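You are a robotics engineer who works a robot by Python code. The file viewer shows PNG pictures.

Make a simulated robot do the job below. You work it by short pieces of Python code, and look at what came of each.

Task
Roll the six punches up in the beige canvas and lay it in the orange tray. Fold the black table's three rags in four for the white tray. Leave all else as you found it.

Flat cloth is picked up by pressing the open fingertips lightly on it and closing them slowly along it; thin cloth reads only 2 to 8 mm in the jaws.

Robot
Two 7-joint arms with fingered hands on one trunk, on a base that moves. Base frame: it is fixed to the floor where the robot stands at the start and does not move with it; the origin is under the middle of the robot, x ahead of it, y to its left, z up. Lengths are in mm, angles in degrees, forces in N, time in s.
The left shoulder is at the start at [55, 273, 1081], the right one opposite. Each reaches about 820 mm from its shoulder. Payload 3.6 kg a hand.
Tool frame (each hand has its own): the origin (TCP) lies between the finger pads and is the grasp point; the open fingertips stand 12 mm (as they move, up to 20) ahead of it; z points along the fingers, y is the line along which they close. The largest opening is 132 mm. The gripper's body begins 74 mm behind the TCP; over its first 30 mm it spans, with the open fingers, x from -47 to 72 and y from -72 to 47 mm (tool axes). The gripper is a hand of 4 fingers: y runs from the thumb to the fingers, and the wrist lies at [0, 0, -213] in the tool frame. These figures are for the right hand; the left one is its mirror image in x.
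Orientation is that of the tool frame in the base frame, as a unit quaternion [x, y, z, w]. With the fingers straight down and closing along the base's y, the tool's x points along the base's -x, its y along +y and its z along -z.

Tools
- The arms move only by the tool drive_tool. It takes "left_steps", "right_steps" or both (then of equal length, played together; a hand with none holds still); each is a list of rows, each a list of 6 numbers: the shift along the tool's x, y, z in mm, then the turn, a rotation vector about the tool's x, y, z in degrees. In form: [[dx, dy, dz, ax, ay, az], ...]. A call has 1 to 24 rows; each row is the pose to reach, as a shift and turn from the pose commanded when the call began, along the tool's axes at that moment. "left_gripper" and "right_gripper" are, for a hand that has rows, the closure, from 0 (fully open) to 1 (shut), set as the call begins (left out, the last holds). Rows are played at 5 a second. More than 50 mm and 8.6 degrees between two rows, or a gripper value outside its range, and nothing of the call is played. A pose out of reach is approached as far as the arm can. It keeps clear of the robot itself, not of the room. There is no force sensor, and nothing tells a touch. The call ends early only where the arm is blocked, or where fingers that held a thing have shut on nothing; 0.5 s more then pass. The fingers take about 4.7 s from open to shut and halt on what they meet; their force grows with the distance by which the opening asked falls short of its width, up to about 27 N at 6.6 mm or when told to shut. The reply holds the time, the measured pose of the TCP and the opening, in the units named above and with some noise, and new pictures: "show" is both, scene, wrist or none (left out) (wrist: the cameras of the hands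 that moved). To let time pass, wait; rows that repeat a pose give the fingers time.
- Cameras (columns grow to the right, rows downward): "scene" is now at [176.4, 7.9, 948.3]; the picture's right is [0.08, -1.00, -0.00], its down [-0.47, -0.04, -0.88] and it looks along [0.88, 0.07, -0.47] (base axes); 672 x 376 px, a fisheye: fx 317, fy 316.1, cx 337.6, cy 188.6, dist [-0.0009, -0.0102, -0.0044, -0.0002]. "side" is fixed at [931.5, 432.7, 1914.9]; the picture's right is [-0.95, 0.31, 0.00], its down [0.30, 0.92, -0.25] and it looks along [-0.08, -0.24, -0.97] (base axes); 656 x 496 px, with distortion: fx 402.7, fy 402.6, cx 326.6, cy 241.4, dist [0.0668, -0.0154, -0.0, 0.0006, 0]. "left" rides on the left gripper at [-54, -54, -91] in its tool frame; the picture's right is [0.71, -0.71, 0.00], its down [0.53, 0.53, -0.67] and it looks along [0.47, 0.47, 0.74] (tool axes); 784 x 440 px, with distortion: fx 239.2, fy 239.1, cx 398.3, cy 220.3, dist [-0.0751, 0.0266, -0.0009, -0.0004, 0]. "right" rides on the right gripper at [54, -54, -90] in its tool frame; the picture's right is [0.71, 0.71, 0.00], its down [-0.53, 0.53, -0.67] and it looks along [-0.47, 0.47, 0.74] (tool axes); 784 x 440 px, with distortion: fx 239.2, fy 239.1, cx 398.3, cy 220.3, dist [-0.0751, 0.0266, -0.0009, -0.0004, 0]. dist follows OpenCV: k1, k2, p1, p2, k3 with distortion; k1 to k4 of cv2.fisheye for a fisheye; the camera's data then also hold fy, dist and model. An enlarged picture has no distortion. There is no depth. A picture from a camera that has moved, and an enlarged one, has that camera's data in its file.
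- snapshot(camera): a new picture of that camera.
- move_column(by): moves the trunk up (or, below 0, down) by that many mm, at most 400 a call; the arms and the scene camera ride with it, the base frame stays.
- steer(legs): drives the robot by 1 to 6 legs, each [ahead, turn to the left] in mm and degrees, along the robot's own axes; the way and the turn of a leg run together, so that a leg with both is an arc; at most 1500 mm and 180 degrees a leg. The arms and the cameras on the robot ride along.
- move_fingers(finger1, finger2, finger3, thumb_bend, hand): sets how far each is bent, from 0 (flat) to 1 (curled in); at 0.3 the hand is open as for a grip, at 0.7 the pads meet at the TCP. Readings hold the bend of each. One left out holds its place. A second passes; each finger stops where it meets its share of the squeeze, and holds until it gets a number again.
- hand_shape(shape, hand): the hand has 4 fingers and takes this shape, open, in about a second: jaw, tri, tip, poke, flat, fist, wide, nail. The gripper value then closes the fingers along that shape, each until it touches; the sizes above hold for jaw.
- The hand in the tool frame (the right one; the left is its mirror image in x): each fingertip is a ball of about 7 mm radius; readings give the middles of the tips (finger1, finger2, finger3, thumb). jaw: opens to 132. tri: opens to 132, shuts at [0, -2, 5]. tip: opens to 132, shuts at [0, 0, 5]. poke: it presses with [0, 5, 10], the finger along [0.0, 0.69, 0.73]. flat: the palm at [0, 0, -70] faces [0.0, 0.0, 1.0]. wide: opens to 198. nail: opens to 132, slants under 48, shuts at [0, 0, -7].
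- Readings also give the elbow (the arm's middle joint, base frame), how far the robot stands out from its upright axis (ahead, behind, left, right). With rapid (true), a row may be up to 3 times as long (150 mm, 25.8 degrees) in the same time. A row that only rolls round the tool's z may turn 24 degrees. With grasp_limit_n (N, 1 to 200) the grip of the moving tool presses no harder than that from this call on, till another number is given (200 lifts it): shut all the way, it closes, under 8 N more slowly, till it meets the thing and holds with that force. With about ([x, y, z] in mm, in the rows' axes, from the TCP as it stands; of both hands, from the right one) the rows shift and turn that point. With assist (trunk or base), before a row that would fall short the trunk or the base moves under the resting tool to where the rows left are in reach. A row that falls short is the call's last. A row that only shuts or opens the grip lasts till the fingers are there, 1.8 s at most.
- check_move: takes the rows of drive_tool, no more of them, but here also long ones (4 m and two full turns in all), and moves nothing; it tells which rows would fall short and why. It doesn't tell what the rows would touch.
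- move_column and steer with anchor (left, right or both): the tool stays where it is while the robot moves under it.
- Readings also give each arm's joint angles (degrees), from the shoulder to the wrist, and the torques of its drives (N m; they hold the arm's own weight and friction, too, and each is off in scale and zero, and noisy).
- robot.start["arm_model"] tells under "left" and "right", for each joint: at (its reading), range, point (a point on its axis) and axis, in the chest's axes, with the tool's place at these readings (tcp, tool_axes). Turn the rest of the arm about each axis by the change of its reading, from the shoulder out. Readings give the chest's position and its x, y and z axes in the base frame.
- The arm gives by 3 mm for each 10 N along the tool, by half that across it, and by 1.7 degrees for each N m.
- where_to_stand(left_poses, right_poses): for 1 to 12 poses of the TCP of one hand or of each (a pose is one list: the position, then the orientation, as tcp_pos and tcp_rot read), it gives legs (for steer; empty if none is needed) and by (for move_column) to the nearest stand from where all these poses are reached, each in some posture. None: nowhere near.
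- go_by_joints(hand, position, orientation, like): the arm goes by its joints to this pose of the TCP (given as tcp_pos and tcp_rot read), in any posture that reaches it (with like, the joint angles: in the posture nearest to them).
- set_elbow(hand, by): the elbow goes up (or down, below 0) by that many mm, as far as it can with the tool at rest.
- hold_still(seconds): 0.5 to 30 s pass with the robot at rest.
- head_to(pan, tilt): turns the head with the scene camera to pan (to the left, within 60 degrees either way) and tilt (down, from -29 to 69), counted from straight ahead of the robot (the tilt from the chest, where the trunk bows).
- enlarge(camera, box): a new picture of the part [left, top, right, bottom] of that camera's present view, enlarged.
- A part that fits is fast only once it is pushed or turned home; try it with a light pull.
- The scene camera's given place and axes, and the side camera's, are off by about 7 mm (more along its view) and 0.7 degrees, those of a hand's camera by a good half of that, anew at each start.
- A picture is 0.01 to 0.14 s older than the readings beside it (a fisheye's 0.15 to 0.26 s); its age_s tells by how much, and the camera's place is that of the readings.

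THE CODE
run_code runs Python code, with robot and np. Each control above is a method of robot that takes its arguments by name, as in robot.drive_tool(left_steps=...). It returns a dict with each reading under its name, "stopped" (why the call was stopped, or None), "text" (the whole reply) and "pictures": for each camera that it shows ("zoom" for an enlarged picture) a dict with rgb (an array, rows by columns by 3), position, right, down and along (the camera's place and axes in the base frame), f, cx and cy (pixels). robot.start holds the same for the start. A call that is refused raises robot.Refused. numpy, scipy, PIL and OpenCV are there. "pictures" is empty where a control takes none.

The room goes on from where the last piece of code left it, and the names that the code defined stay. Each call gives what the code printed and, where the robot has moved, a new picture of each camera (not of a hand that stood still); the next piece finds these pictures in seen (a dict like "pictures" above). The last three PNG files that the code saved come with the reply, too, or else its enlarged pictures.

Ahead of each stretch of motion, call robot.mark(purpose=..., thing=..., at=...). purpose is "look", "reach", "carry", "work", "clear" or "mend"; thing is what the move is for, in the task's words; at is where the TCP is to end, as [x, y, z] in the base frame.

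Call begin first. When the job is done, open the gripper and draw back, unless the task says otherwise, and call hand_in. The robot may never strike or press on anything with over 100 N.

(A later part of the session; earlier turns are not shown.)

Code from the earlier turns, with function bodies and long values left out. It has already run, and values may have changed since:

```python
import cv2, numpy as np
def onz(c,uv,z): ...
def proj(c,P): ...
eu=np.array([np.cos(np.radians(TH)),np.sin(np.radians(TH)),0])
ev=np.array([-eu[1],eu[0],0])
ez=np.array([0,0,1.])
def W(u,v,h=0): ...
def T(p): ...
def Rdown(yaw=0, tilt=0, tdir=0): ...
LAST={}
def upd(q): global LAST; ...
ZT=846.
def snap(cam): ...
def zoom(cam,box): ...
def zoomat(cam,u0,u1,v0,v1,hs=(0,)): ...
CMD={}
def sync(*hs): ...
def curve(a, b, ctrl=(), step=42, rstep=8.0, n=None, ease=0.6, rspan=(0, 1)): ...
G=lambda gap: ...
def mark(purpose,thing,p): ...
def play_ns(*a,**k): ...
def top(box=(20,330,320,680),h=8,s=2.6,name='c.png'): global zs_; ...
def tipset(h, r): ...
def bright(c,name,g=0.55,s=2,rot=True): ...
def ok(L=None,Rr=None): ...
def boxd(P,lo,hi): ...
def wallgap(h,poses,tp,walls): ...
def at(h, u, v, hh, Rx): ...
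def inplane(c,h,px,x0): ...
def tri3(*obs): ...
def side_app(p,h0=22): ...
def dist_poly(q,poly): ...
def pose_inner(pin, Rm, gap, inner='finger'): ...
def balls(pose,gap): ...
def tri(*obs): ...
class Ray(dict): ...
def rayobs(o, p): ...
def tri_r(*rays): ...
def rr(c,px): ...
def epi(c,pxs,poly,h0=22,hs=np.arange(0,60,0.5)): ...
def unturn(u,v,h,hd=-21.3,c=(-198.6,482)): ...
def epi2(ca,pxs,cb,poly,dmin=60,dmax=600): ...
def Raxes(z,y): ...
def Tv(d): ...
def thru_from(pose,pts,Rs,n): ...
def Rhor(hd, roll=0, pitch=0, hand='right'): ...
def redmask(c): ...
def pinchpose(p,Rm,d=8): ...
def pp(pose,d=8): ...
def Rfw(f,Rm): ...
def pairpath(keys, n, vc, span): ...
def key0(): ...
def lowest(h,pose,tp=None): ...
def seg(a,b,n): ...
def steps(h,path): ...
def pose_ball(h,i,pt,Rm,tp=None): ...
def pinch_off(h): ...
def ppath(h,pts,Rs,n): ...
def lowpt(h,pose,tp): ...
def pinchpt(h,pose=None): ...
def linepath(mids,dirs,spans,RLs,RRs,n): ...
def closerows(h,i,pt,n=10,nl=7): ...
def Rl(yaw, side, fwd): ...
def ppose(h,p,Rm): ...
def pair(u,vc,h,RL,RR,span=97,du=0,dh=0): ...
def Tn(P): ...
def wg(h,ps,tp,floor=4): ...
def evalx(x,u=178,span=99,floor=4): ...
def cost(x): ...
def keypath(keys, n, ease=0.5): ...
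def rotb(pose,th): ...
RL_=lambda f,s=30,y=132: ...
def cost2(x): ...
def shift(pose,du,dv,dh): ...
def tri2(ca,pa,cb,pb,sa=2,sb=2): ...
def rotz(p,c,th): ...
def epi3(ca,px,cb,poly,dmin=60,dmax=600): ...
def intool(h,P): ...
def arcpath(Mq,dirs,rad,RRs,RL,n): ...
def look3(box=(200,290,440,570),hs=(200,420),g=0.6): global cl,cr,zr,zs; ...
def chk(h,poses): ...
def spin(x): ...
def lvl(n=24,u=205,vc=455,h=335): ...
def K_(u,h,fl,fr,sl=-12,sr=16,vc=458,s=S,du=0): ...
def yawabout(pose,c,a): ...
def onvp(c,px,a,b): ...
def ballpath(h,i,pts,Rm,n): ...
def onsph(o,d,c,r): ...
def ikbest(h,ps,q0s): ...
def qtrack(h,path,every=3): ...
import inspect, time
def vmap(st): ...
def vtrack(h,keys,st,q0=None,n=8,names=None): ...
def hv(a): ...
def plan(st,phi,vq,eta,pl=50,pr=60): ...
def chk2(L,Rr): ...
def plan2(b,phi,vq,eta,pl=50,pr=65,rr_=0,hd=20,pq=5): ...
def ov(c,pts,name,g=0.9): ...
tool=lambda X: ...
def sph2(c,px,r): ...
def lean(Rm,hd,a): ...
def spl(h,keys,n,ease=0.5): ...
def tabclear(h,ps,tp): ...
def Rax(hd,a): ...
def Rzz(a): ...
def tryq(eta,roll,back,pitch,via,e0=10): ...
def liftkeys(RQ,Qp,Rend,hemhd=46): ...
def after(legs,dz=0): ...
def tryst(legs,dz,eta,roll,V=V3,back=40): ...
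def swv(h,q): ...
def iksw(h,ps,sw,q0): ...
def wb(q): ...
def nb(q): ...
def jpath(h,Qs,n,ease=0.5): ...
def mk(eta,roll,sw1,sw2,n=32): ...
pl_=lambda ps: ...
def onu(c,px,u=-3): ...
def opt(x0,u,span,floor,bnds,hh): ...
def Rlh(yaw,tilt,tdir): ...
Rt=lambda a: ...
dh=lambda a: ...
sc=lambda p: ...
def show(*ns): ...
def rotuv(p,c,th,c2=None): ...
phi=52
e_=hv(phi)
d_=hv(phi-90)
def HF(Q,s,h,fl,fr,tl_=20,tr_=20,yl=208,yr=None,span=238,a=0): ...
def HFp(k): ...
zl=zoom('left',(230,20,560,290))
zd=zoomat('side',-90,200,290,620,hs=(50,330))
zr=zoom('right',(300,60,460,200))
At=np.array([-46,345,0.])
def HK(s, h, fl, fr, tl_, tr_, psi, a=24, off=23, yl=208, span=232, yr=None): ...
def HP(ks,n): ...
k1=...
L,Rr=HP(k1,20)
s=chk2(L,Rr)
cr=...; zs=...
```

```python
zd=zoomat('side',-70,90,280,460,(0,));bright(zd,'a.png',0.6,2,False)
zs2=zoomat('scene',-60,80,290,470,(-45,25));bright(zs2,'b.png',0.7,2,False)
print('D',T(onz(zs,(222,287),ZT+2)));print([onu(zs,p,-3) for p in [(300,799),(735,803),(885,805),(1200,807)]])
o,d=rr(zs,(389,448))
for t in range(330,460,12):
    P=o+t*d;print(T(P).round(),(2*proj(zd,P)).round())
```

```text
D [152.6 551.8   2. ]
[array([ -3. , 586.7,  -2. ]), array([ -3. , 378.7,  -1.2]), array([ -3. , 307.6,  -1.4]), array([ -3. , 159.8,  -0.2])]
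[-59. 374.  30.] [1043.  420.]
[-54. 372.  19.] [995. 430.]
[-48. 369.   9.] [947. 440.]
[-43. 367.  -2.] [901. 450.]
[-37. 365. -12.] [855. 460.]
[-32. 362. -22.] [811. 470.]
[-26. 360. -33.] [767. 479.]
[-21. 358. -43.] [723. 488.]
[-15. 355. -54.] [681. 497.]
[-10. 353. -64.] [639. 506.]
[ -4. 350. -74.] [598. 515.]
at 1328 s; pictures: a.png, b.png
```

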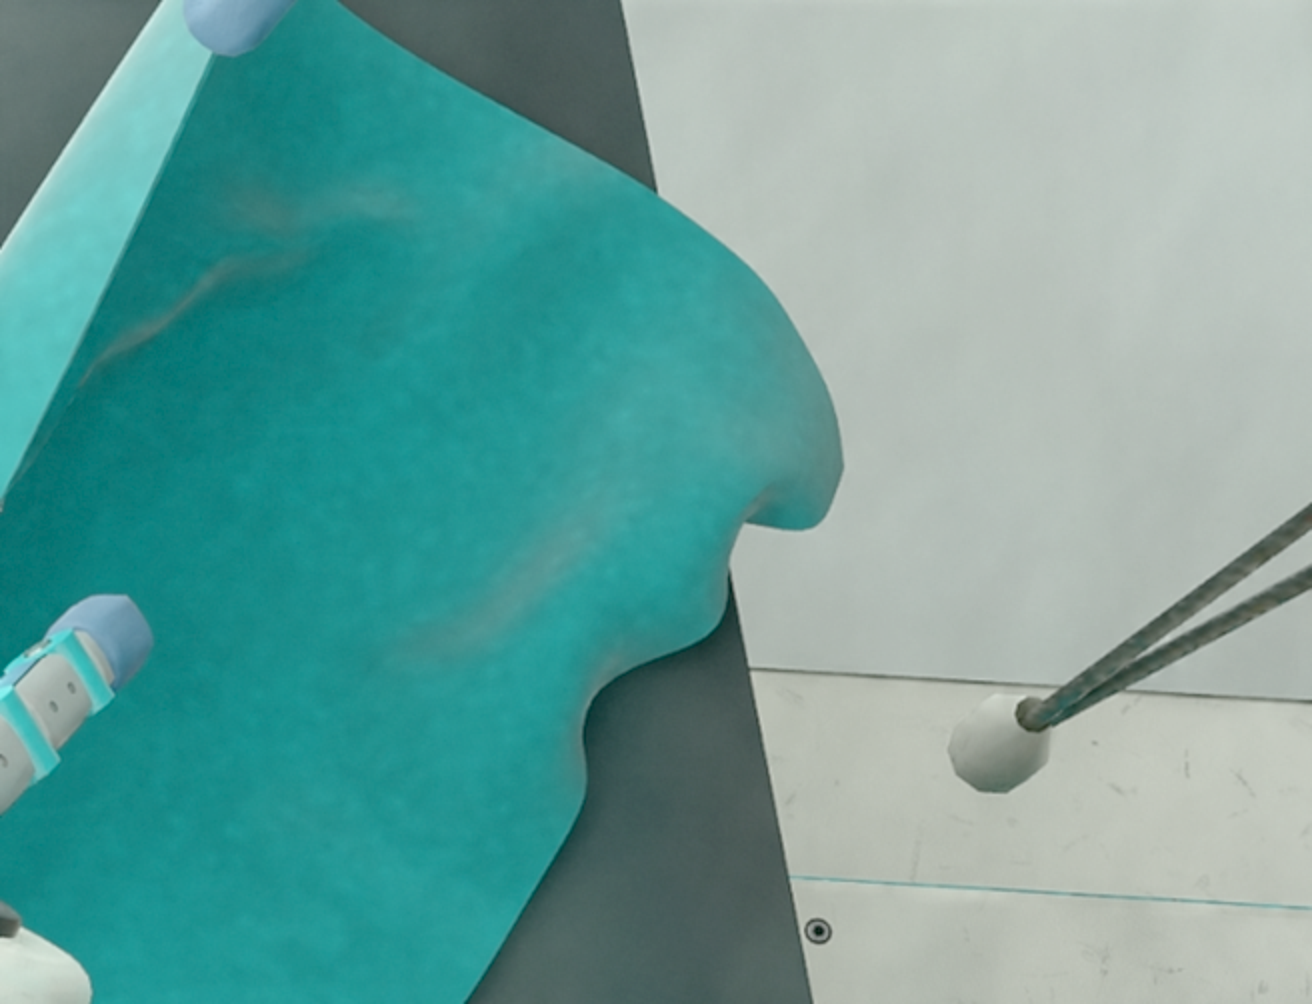

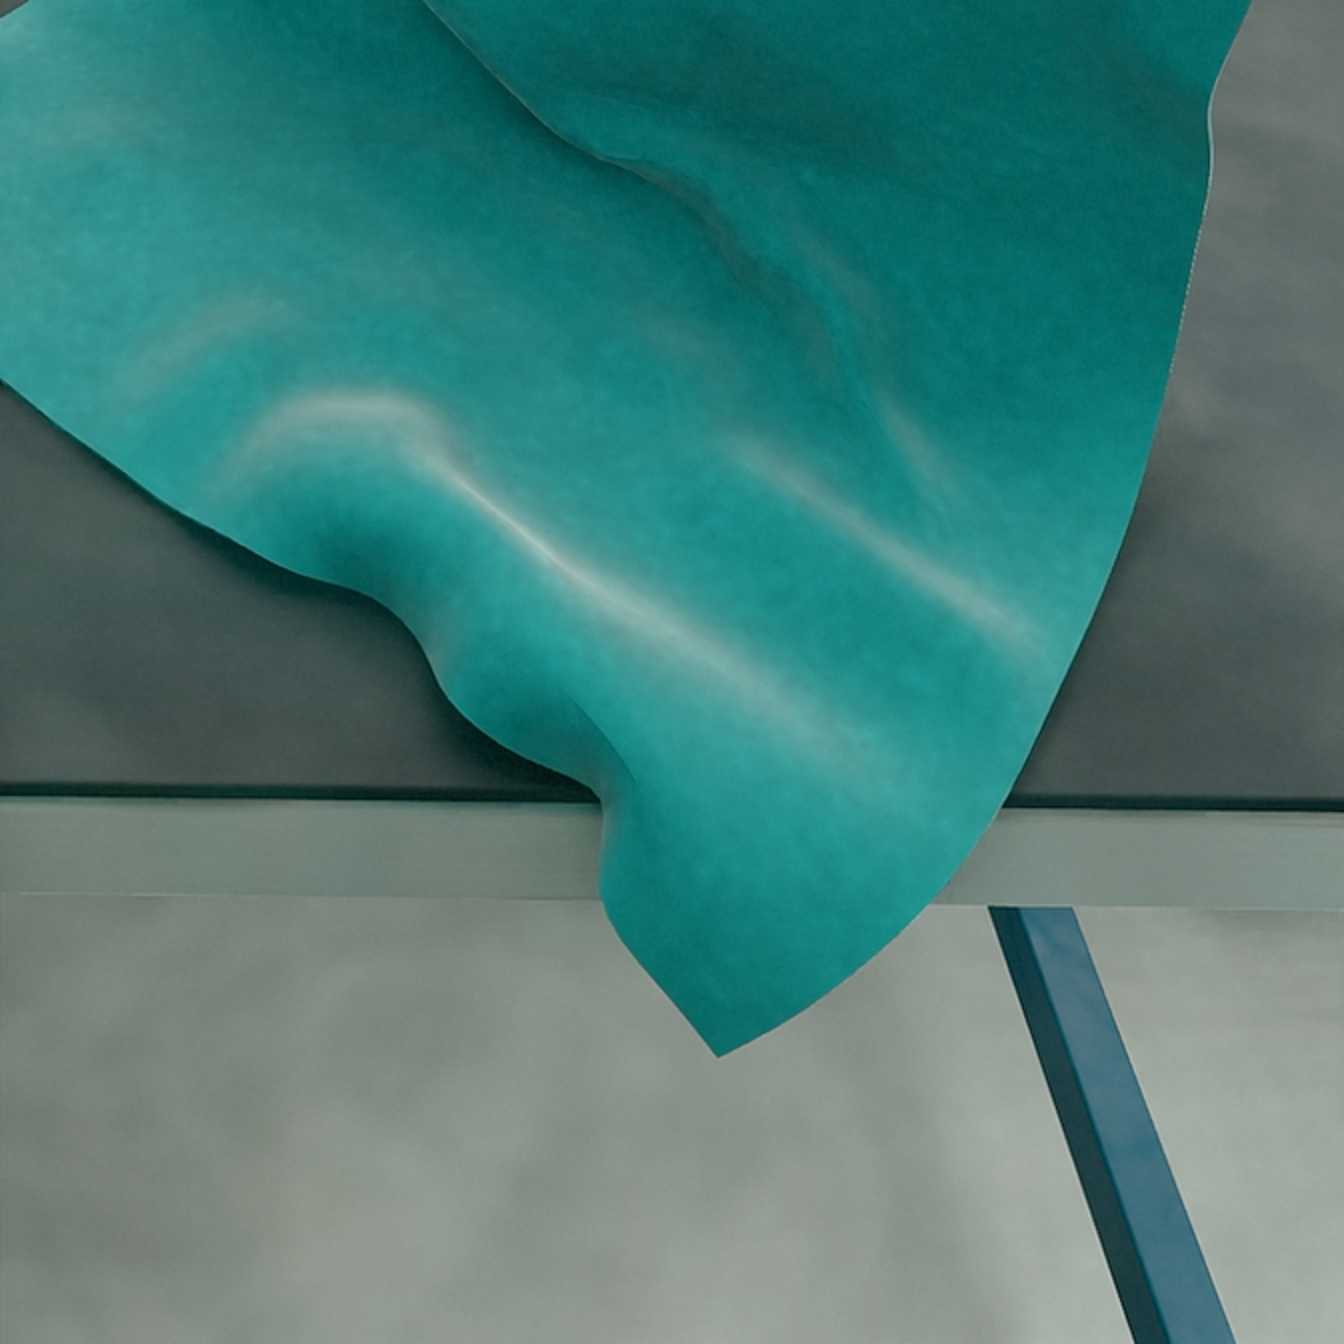

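```python
def HK2(s,h,fl,fr,tl_,tr_,psi,ph,off=25,a=20,yl=208,span=232,At_=(-48,348),dh=0):
    e=hv(ph);d=hv(ph-90);r=np.array([*At_,0.])+e*a+d*s+[0,0,h];dn=d*np.sin(np.radians(psi))-np.array([0,0,np.cos(np.radians(psi))]);l=r+e*span+dn*off+[0,0,dh]
    return (l+r)/2,l-r,np.linalg.norm(l-r),lean(Rdown(yl,tl_,ph+180),ph-90,fl),lean(Rdown(ph-180,tr_,ph),ph-90,fr)
k2=[HK2(118,128,14,22,20,22,15,50.5,24,22),HK2(78,107,18,30,18,22,42,49,25,21,dh=3),HK2(40,72,22,36,16,22,66,48,27,dh=6),HK2(19,38,24,42,14,22,82,47,28,dh=12)]
L,Rr=HP(k2,14);s=chk2(L,Rr);print(s,steps('left',L),steps('right',Rr),[pinchpt('right',x).round().tolist() for x in Rr[1::3]],pinchpt('left',L[-1]))
print(lowest('left',L[-1],tipset('left',[95,23,95,23])),[int(tabclear('right',x,LAST['right_fingertips'])) for x in Rr[-3:]],int(wg('left',L[-1],tipset('left',[95,23,95,23]),0)))
if s.startswith('every'):
    mark('work','teal rag: fold in half',Rr[-1][0]);play_ns(L,Rr);time.sleep(0.8);print(pinchpt('left'),pinchpt('right'))
    top((-80,290,200,640),6,2.6,'a.png')
    zs=zoomat('scene',-70,200,250,600,(-30,60));bright(zs,'b.png',0.7,2,False)
    zr=zoom('right',(230,20,560,280));bright(zr,'c.png',0.7,2,False)
```

```text
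every row is in reach (np.float64(10.4), np.float64(1.3)) (np.float64(15.5), np.float64(2.7)) [[70.0, 282.0, 132.0], [41.0, 301.0, 119.0], [11.0, 323.0, 94.0], [-9.0, 340.0, 64.0], [-20.0, 350.0, 38.0]] [158.  500.4  46.1]
[66. 57. 52. 36.] [43, 36, 31] 24
left tcp [156.5 506.   51.6] err [0.7 0.3 0.2] rot err 0.4 gap 0.0 tip h [56.7 45.1 41.8 47.5] q [  82.   45. -109.   85.  -73.   25.  169.]
right tcp [-26.3 352.1  43.4] err [0.8 1.5 0. ] rot err 0.5 gap 0.0 tip h [67.8 40.9 19.2 33.7] q [  48.   16.  -86.  111.    1. -102.  124.]
[158.  500.4  46.1] [-20.7 349.7  37.3]
at 1331 s; pictures: scene, right, left, side, a.png, b.png, c.png
```

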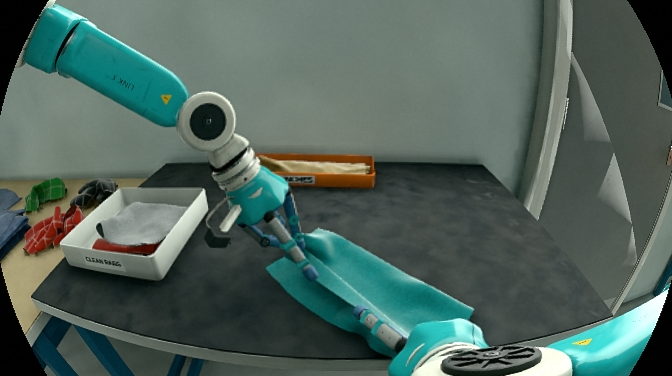

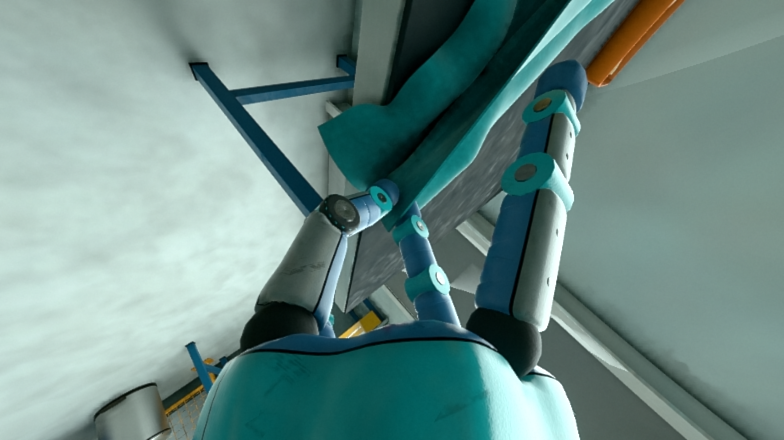

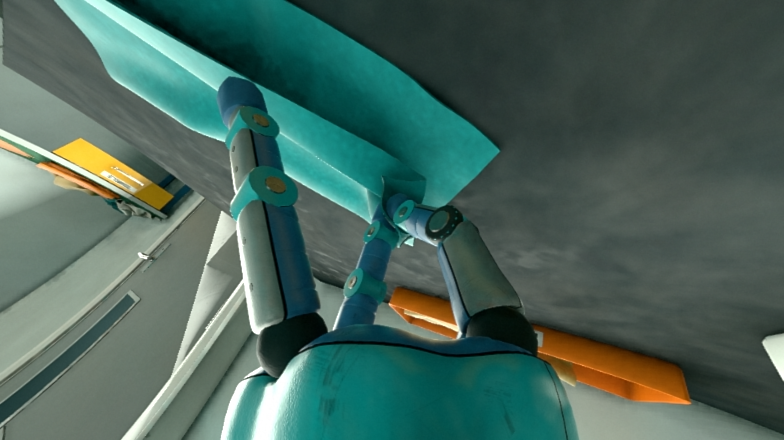

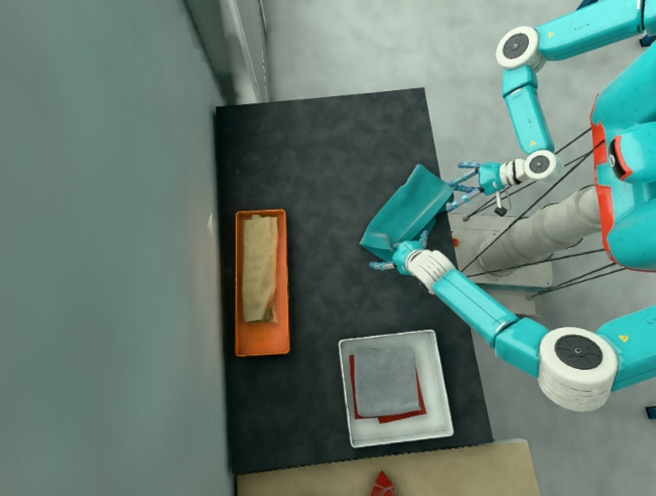

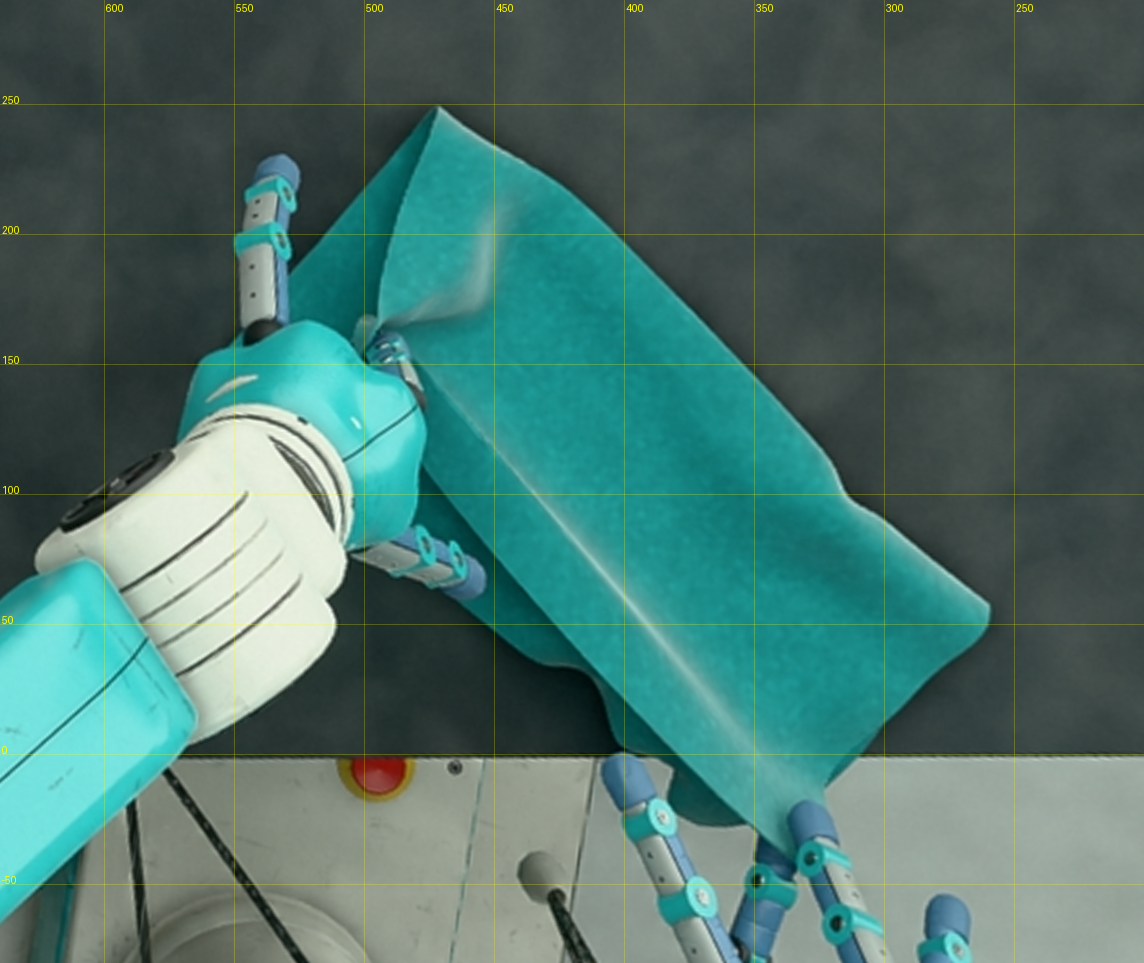

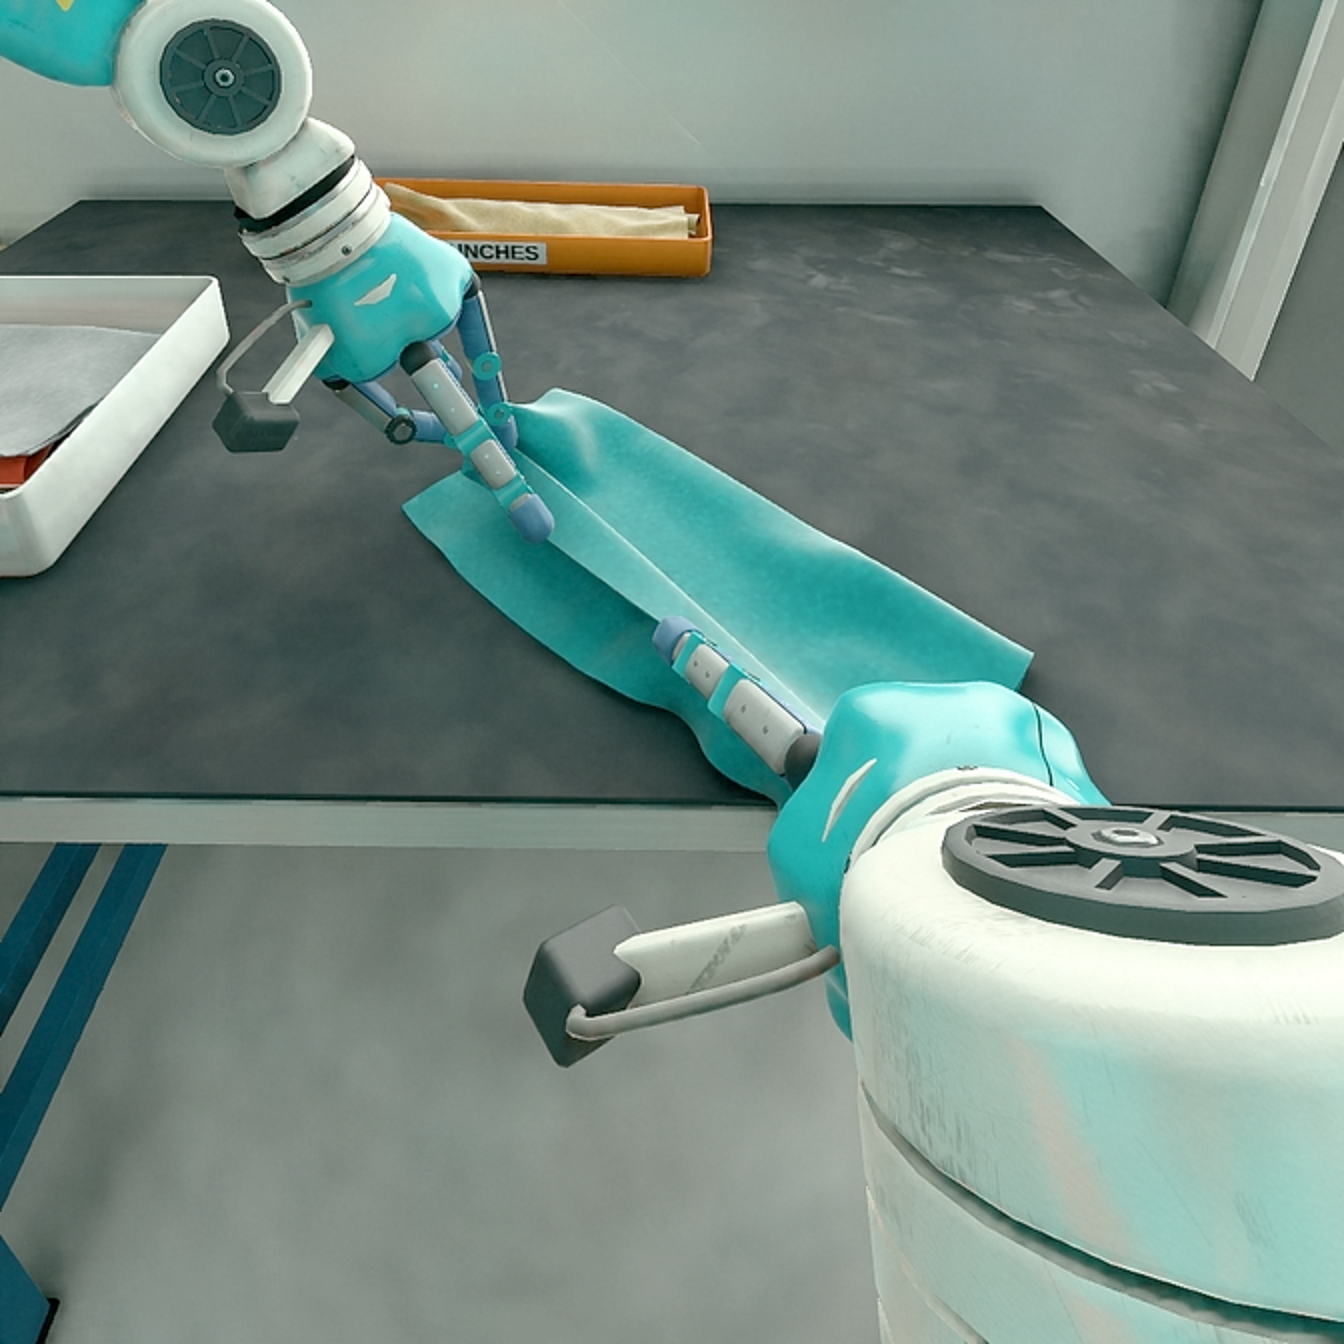

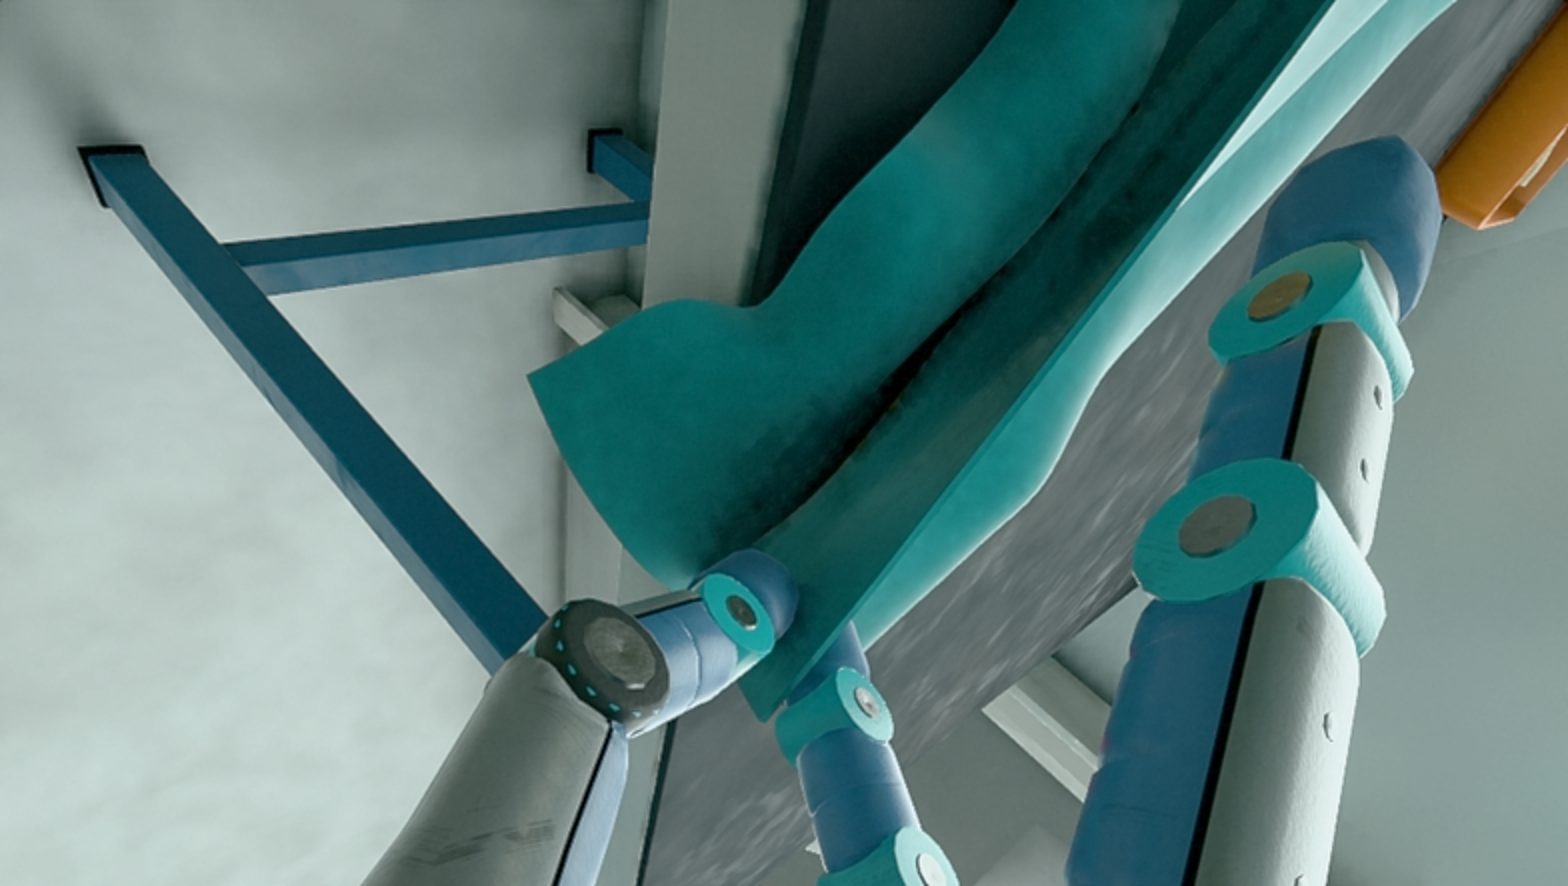

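```python
cl=snap('left');zl=zoom('left',(340,90,560,270));bright(zl,'a.png',0.7,2,False)
print('D',tri2(zs,(401,508),cl,(1000,302)),T(onz(cl,(500,151),ZT+2)))
print('A',tri2(zr,(527,376),zd,(843,465)));print('A2',tri2(zr,(527,376),zs2,(718,1057)))
o,d=rr(zr,(765/2,722/2));print([ (T(o+t*d).round().tolist(),intool('right',o+t*d).round().tolist()) for t in (112,118,124)])
print('hem');epi2(zr,sc([(590,342),(650,305),(700,299),(755,305),(800,250),(860,180),(950,90)]),zs2,sc([(718,1057),(640,950),(605,900),(603,800),(540,765),(450,690),(415,630),(370,595),(250,555),(100,455),(0,380)]),80,220)
print('side');epi2(zr,sc([(560,450),(600,515),(650,568),(685,590)]),zs2,sc([(718,1057),(830,985),(930,905),(1000,810),(1070,670),(1140,480)]),80,220)
```

```text
D (array([150. , 549.7,   8.1]), [2.8, 2.8]) [158.  546.9   2. ]
A (array([-35.5, 365.5, -17.1]), [1.9, 1.9])
A2 (array([-30. , 361.1, -26.3]), [0.1, 0.1])
[([-40.0, 354.0, 51.0], [-3.0, -3.0, -15.0]), ([-36.0, 349.0, 49.0], [-6.0, -0.0, -10.0]), ([-33.0, 344.0, 47.0], [-9.0, 2.0, -6.0])]
hem
[295.0, 171.0] 0.1 [-21.8 369.6 -19.6]
[325.0, 152.5] 0.2 [-13.  376.8 -15.5]
[350.0, 149.5] 0.1 [ -1.6 375.9 -15.9]
[377.5, 152.5] 0.0 [  0.4 380.4  -4.4]
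[400.0, 125.0] 0.2 [  5.  390.3  -1.4]
[430.0, 90.0] 0.1 [ 14.3 400.5  -0.5]
[475.0, 45.0] 0.2 [ 33.5 412.   -2.4]
side
[280.0, 225.0] 0.0 [-30.2 353.  -15.4]
[300.0, 257.5] 0.0 [-24.1 339.  -10.9]
[325.0, 284.0] 0.1 [-10.8 319.6  -9.6]
[342.5, 295.0] 0.1 [  0.7 307.3  -9. ]
at 1331 s; pictures: a.png
```

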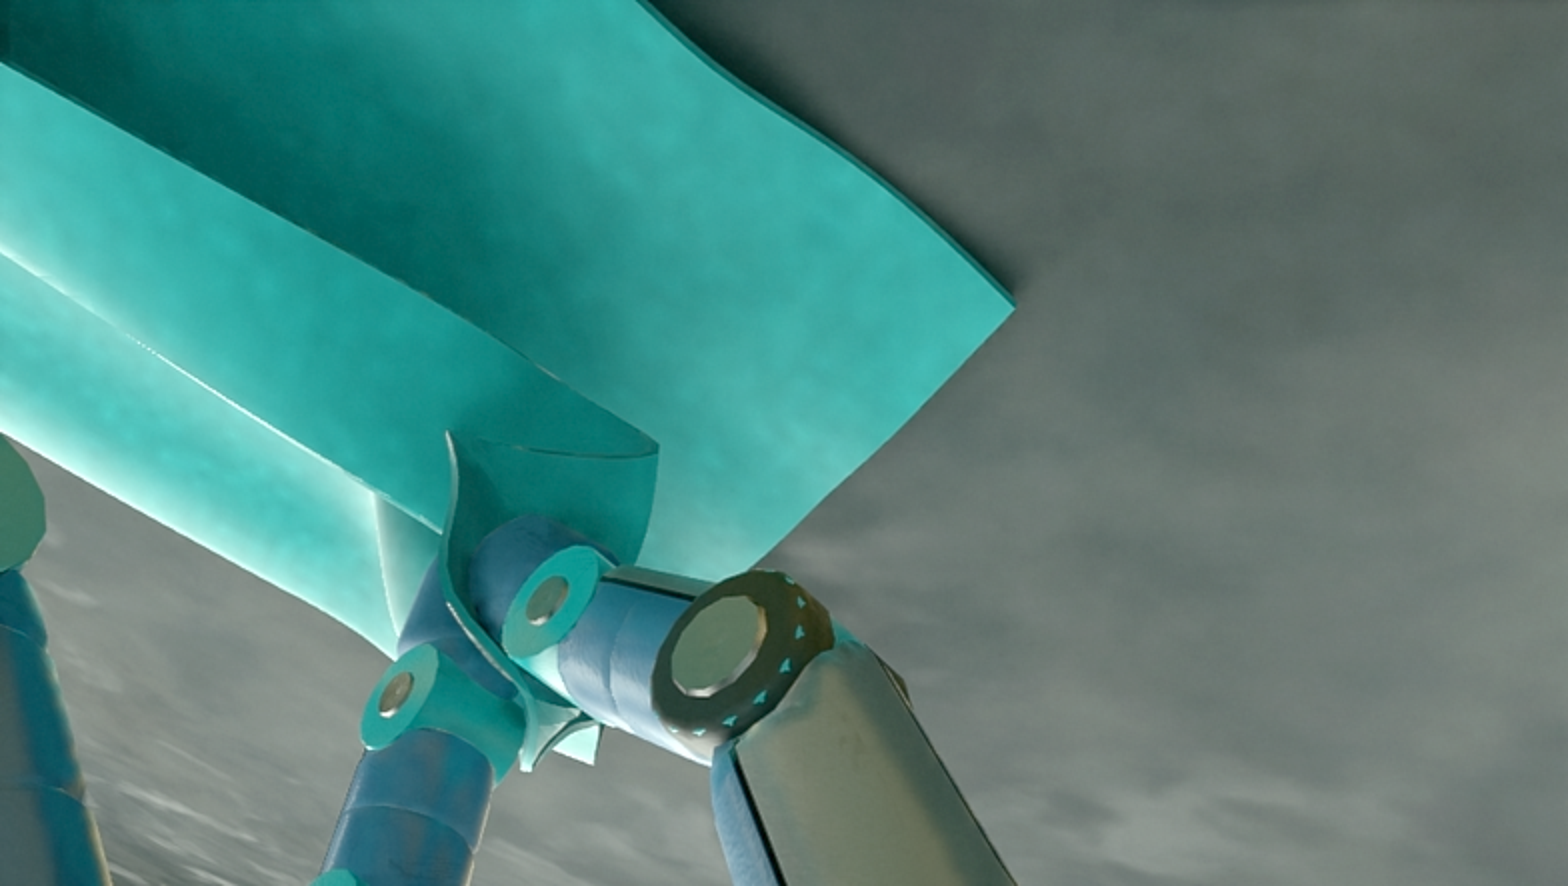

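```python
e2,d2=hv(47),hv(-43)
tl=shift(CMD['left'],*(d2*13-e2*4+[0,0,-6]));tr=shift(CMD['right'],*(-d2*10+[0,0,-11]))
print(np.linalg.norm(pinchpt('left',tl)-pinchpt('right',tr)),pinchpt('right',tr))
L=seg(CMD['left'],tl,4);Rr=seg(CMD['right'],tr,4)
RQ=Rhor(8,82,0,'right');pre=pinchpose((-72,352,-6),RQ)
R2=[tr]*3+curve(tr,pre,ctrl=[tr[0]-eu*34+ez*4,tr[0]-eu*50-ez*5],n=12,rspan=(0.15,1))
tpo=tipset('right',[95,40,95,40])
print(chk2(L,Rr+R2+[pinchpose((-15,356,-7),RQ)]),steps('right',Rr+R2),[int(tabclear('right',x,tpo)) for x in R2])
for i,x in enumerate(R2):
    r_=min(40,6+i*2.8);print(T(x[0]+x[1].apply([0,-r_,6])).round().tolist(),end='')
qtrack('right',Rr+R2,4)
```

```text
234.20656504439498 [-28.1 356.5  26.3]
every row is in reach (np.float64(13.9), np.float64(5.7)) [41, 41, 41, 50, 54, 58, 60, 64, 68, 70, 71, 70, 68, 65, 63]
[-33.0, 360.0, 24.0][-35.0, 361.0, 22.0][-36.0, 362.0, 20.0][-52.0, 364.0, 19.0][-57.0, 364.0, 17.0][-63.0, 364.0, 13.0][-69.0, 364.0, 9.0][-74.0, 363.0, 3.0][-78.0, 361.0, -3.0][-81.0, 359.0, -11.0][-81.0, 357.0, -20.0][-81.0, 354.0, -28.0][-79.0, 351.0, -36.0][-76.0, 349.0, -41.0][-73.0, 346.0, -46.0]right 3 [-34. 358.  32.] [  47.   15.  -88.  109.   -1. -101.  125.] 0.0 elbow [-183.  101.  203.] wrist [-185.  389.  179.]
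right 7 [-48. 357.  33.] [  46.   15.  -91.  111.   -4. -104.  125.] 0.0 elbow [-185.  101.  200.] wrist [-204.  389.  174.]
right 11 [-69. 357.  29.] [  48.   13. -107.  109.  -20. -108.  124.] 0.0 elbow [-182.  112.  201.] wrist [-260.  379.  121.]
right 15 [-80. 354.   9.] [  49.    9. -123.   99.  -34. -110.  124.] 0.0 elbow [-183.  127.  197.] wrist [-290.  349.   44.]
right 18 [-80. 351.  -6.] [  49.    7. -132.   89.  -42. -110.  123.] 0.0 elbow [-187.  137.  192.] wrist [-291.  321.   -6.]
at 1331 s; pictures: scene, side
```

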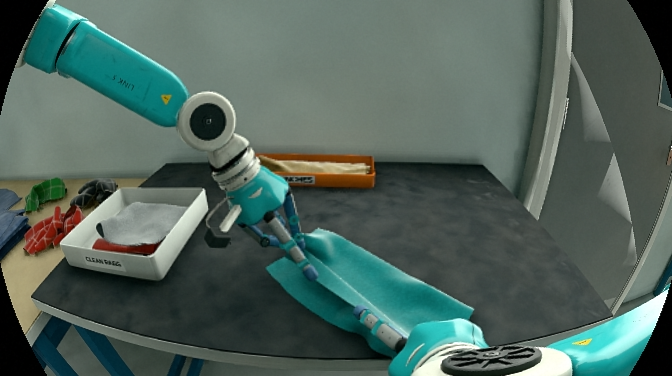

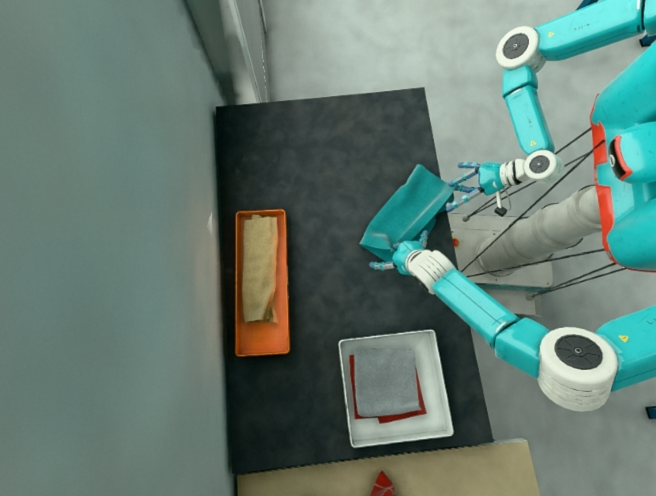

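```python
pre=pinchpose((-66,348,-6),Rhor(16,82,0,'right'))
R2=[tr]*3+curve(tr,pre,ctrl=[tr[0]-eu*34+ez*4,tr[0]-eu*46-ez*5-ev*4],n=12,rspan=(0.15,1))
s=chk2(L,Rr+R2);print(s,min(int(tabclear('right',x,tpo)) for x in R2))
if s.startswith('every'):
    mark('work','teal rag: fold in half',tr[0]);play_ns(L,Rr,quiet=True)
    mark('reach','teal rag: both corners at the overhang',W(-17,356,0));play_ns(None,R2,gr=G(66));time.sleep(0.5)
    zr=zoom('right',(320,80,500,240));bright(zr,'a.png',0.6,2,False)
    zd=zoomat('side',-70,90,280,460,(0,));bright(zd,'b.png',0.6,2,False)
    zs2=zoomat('scene',-60,80,290,470,(-45,25));bright(zs2,'c.png',0.7,2,False)
```

```text
every row is in reach 41
right tcp [-73.  346.8  -5.8] err [0.7 1.  0.2] rot err 0.5 gap 66.4 tip h [-18.1  34.4   7.6 -44.8] q [  43.   18. -122.   92.  -59.  -94.  118.]
at 1336 s; pictures: scene, right, left, side, a.png, b.png, c.png
```

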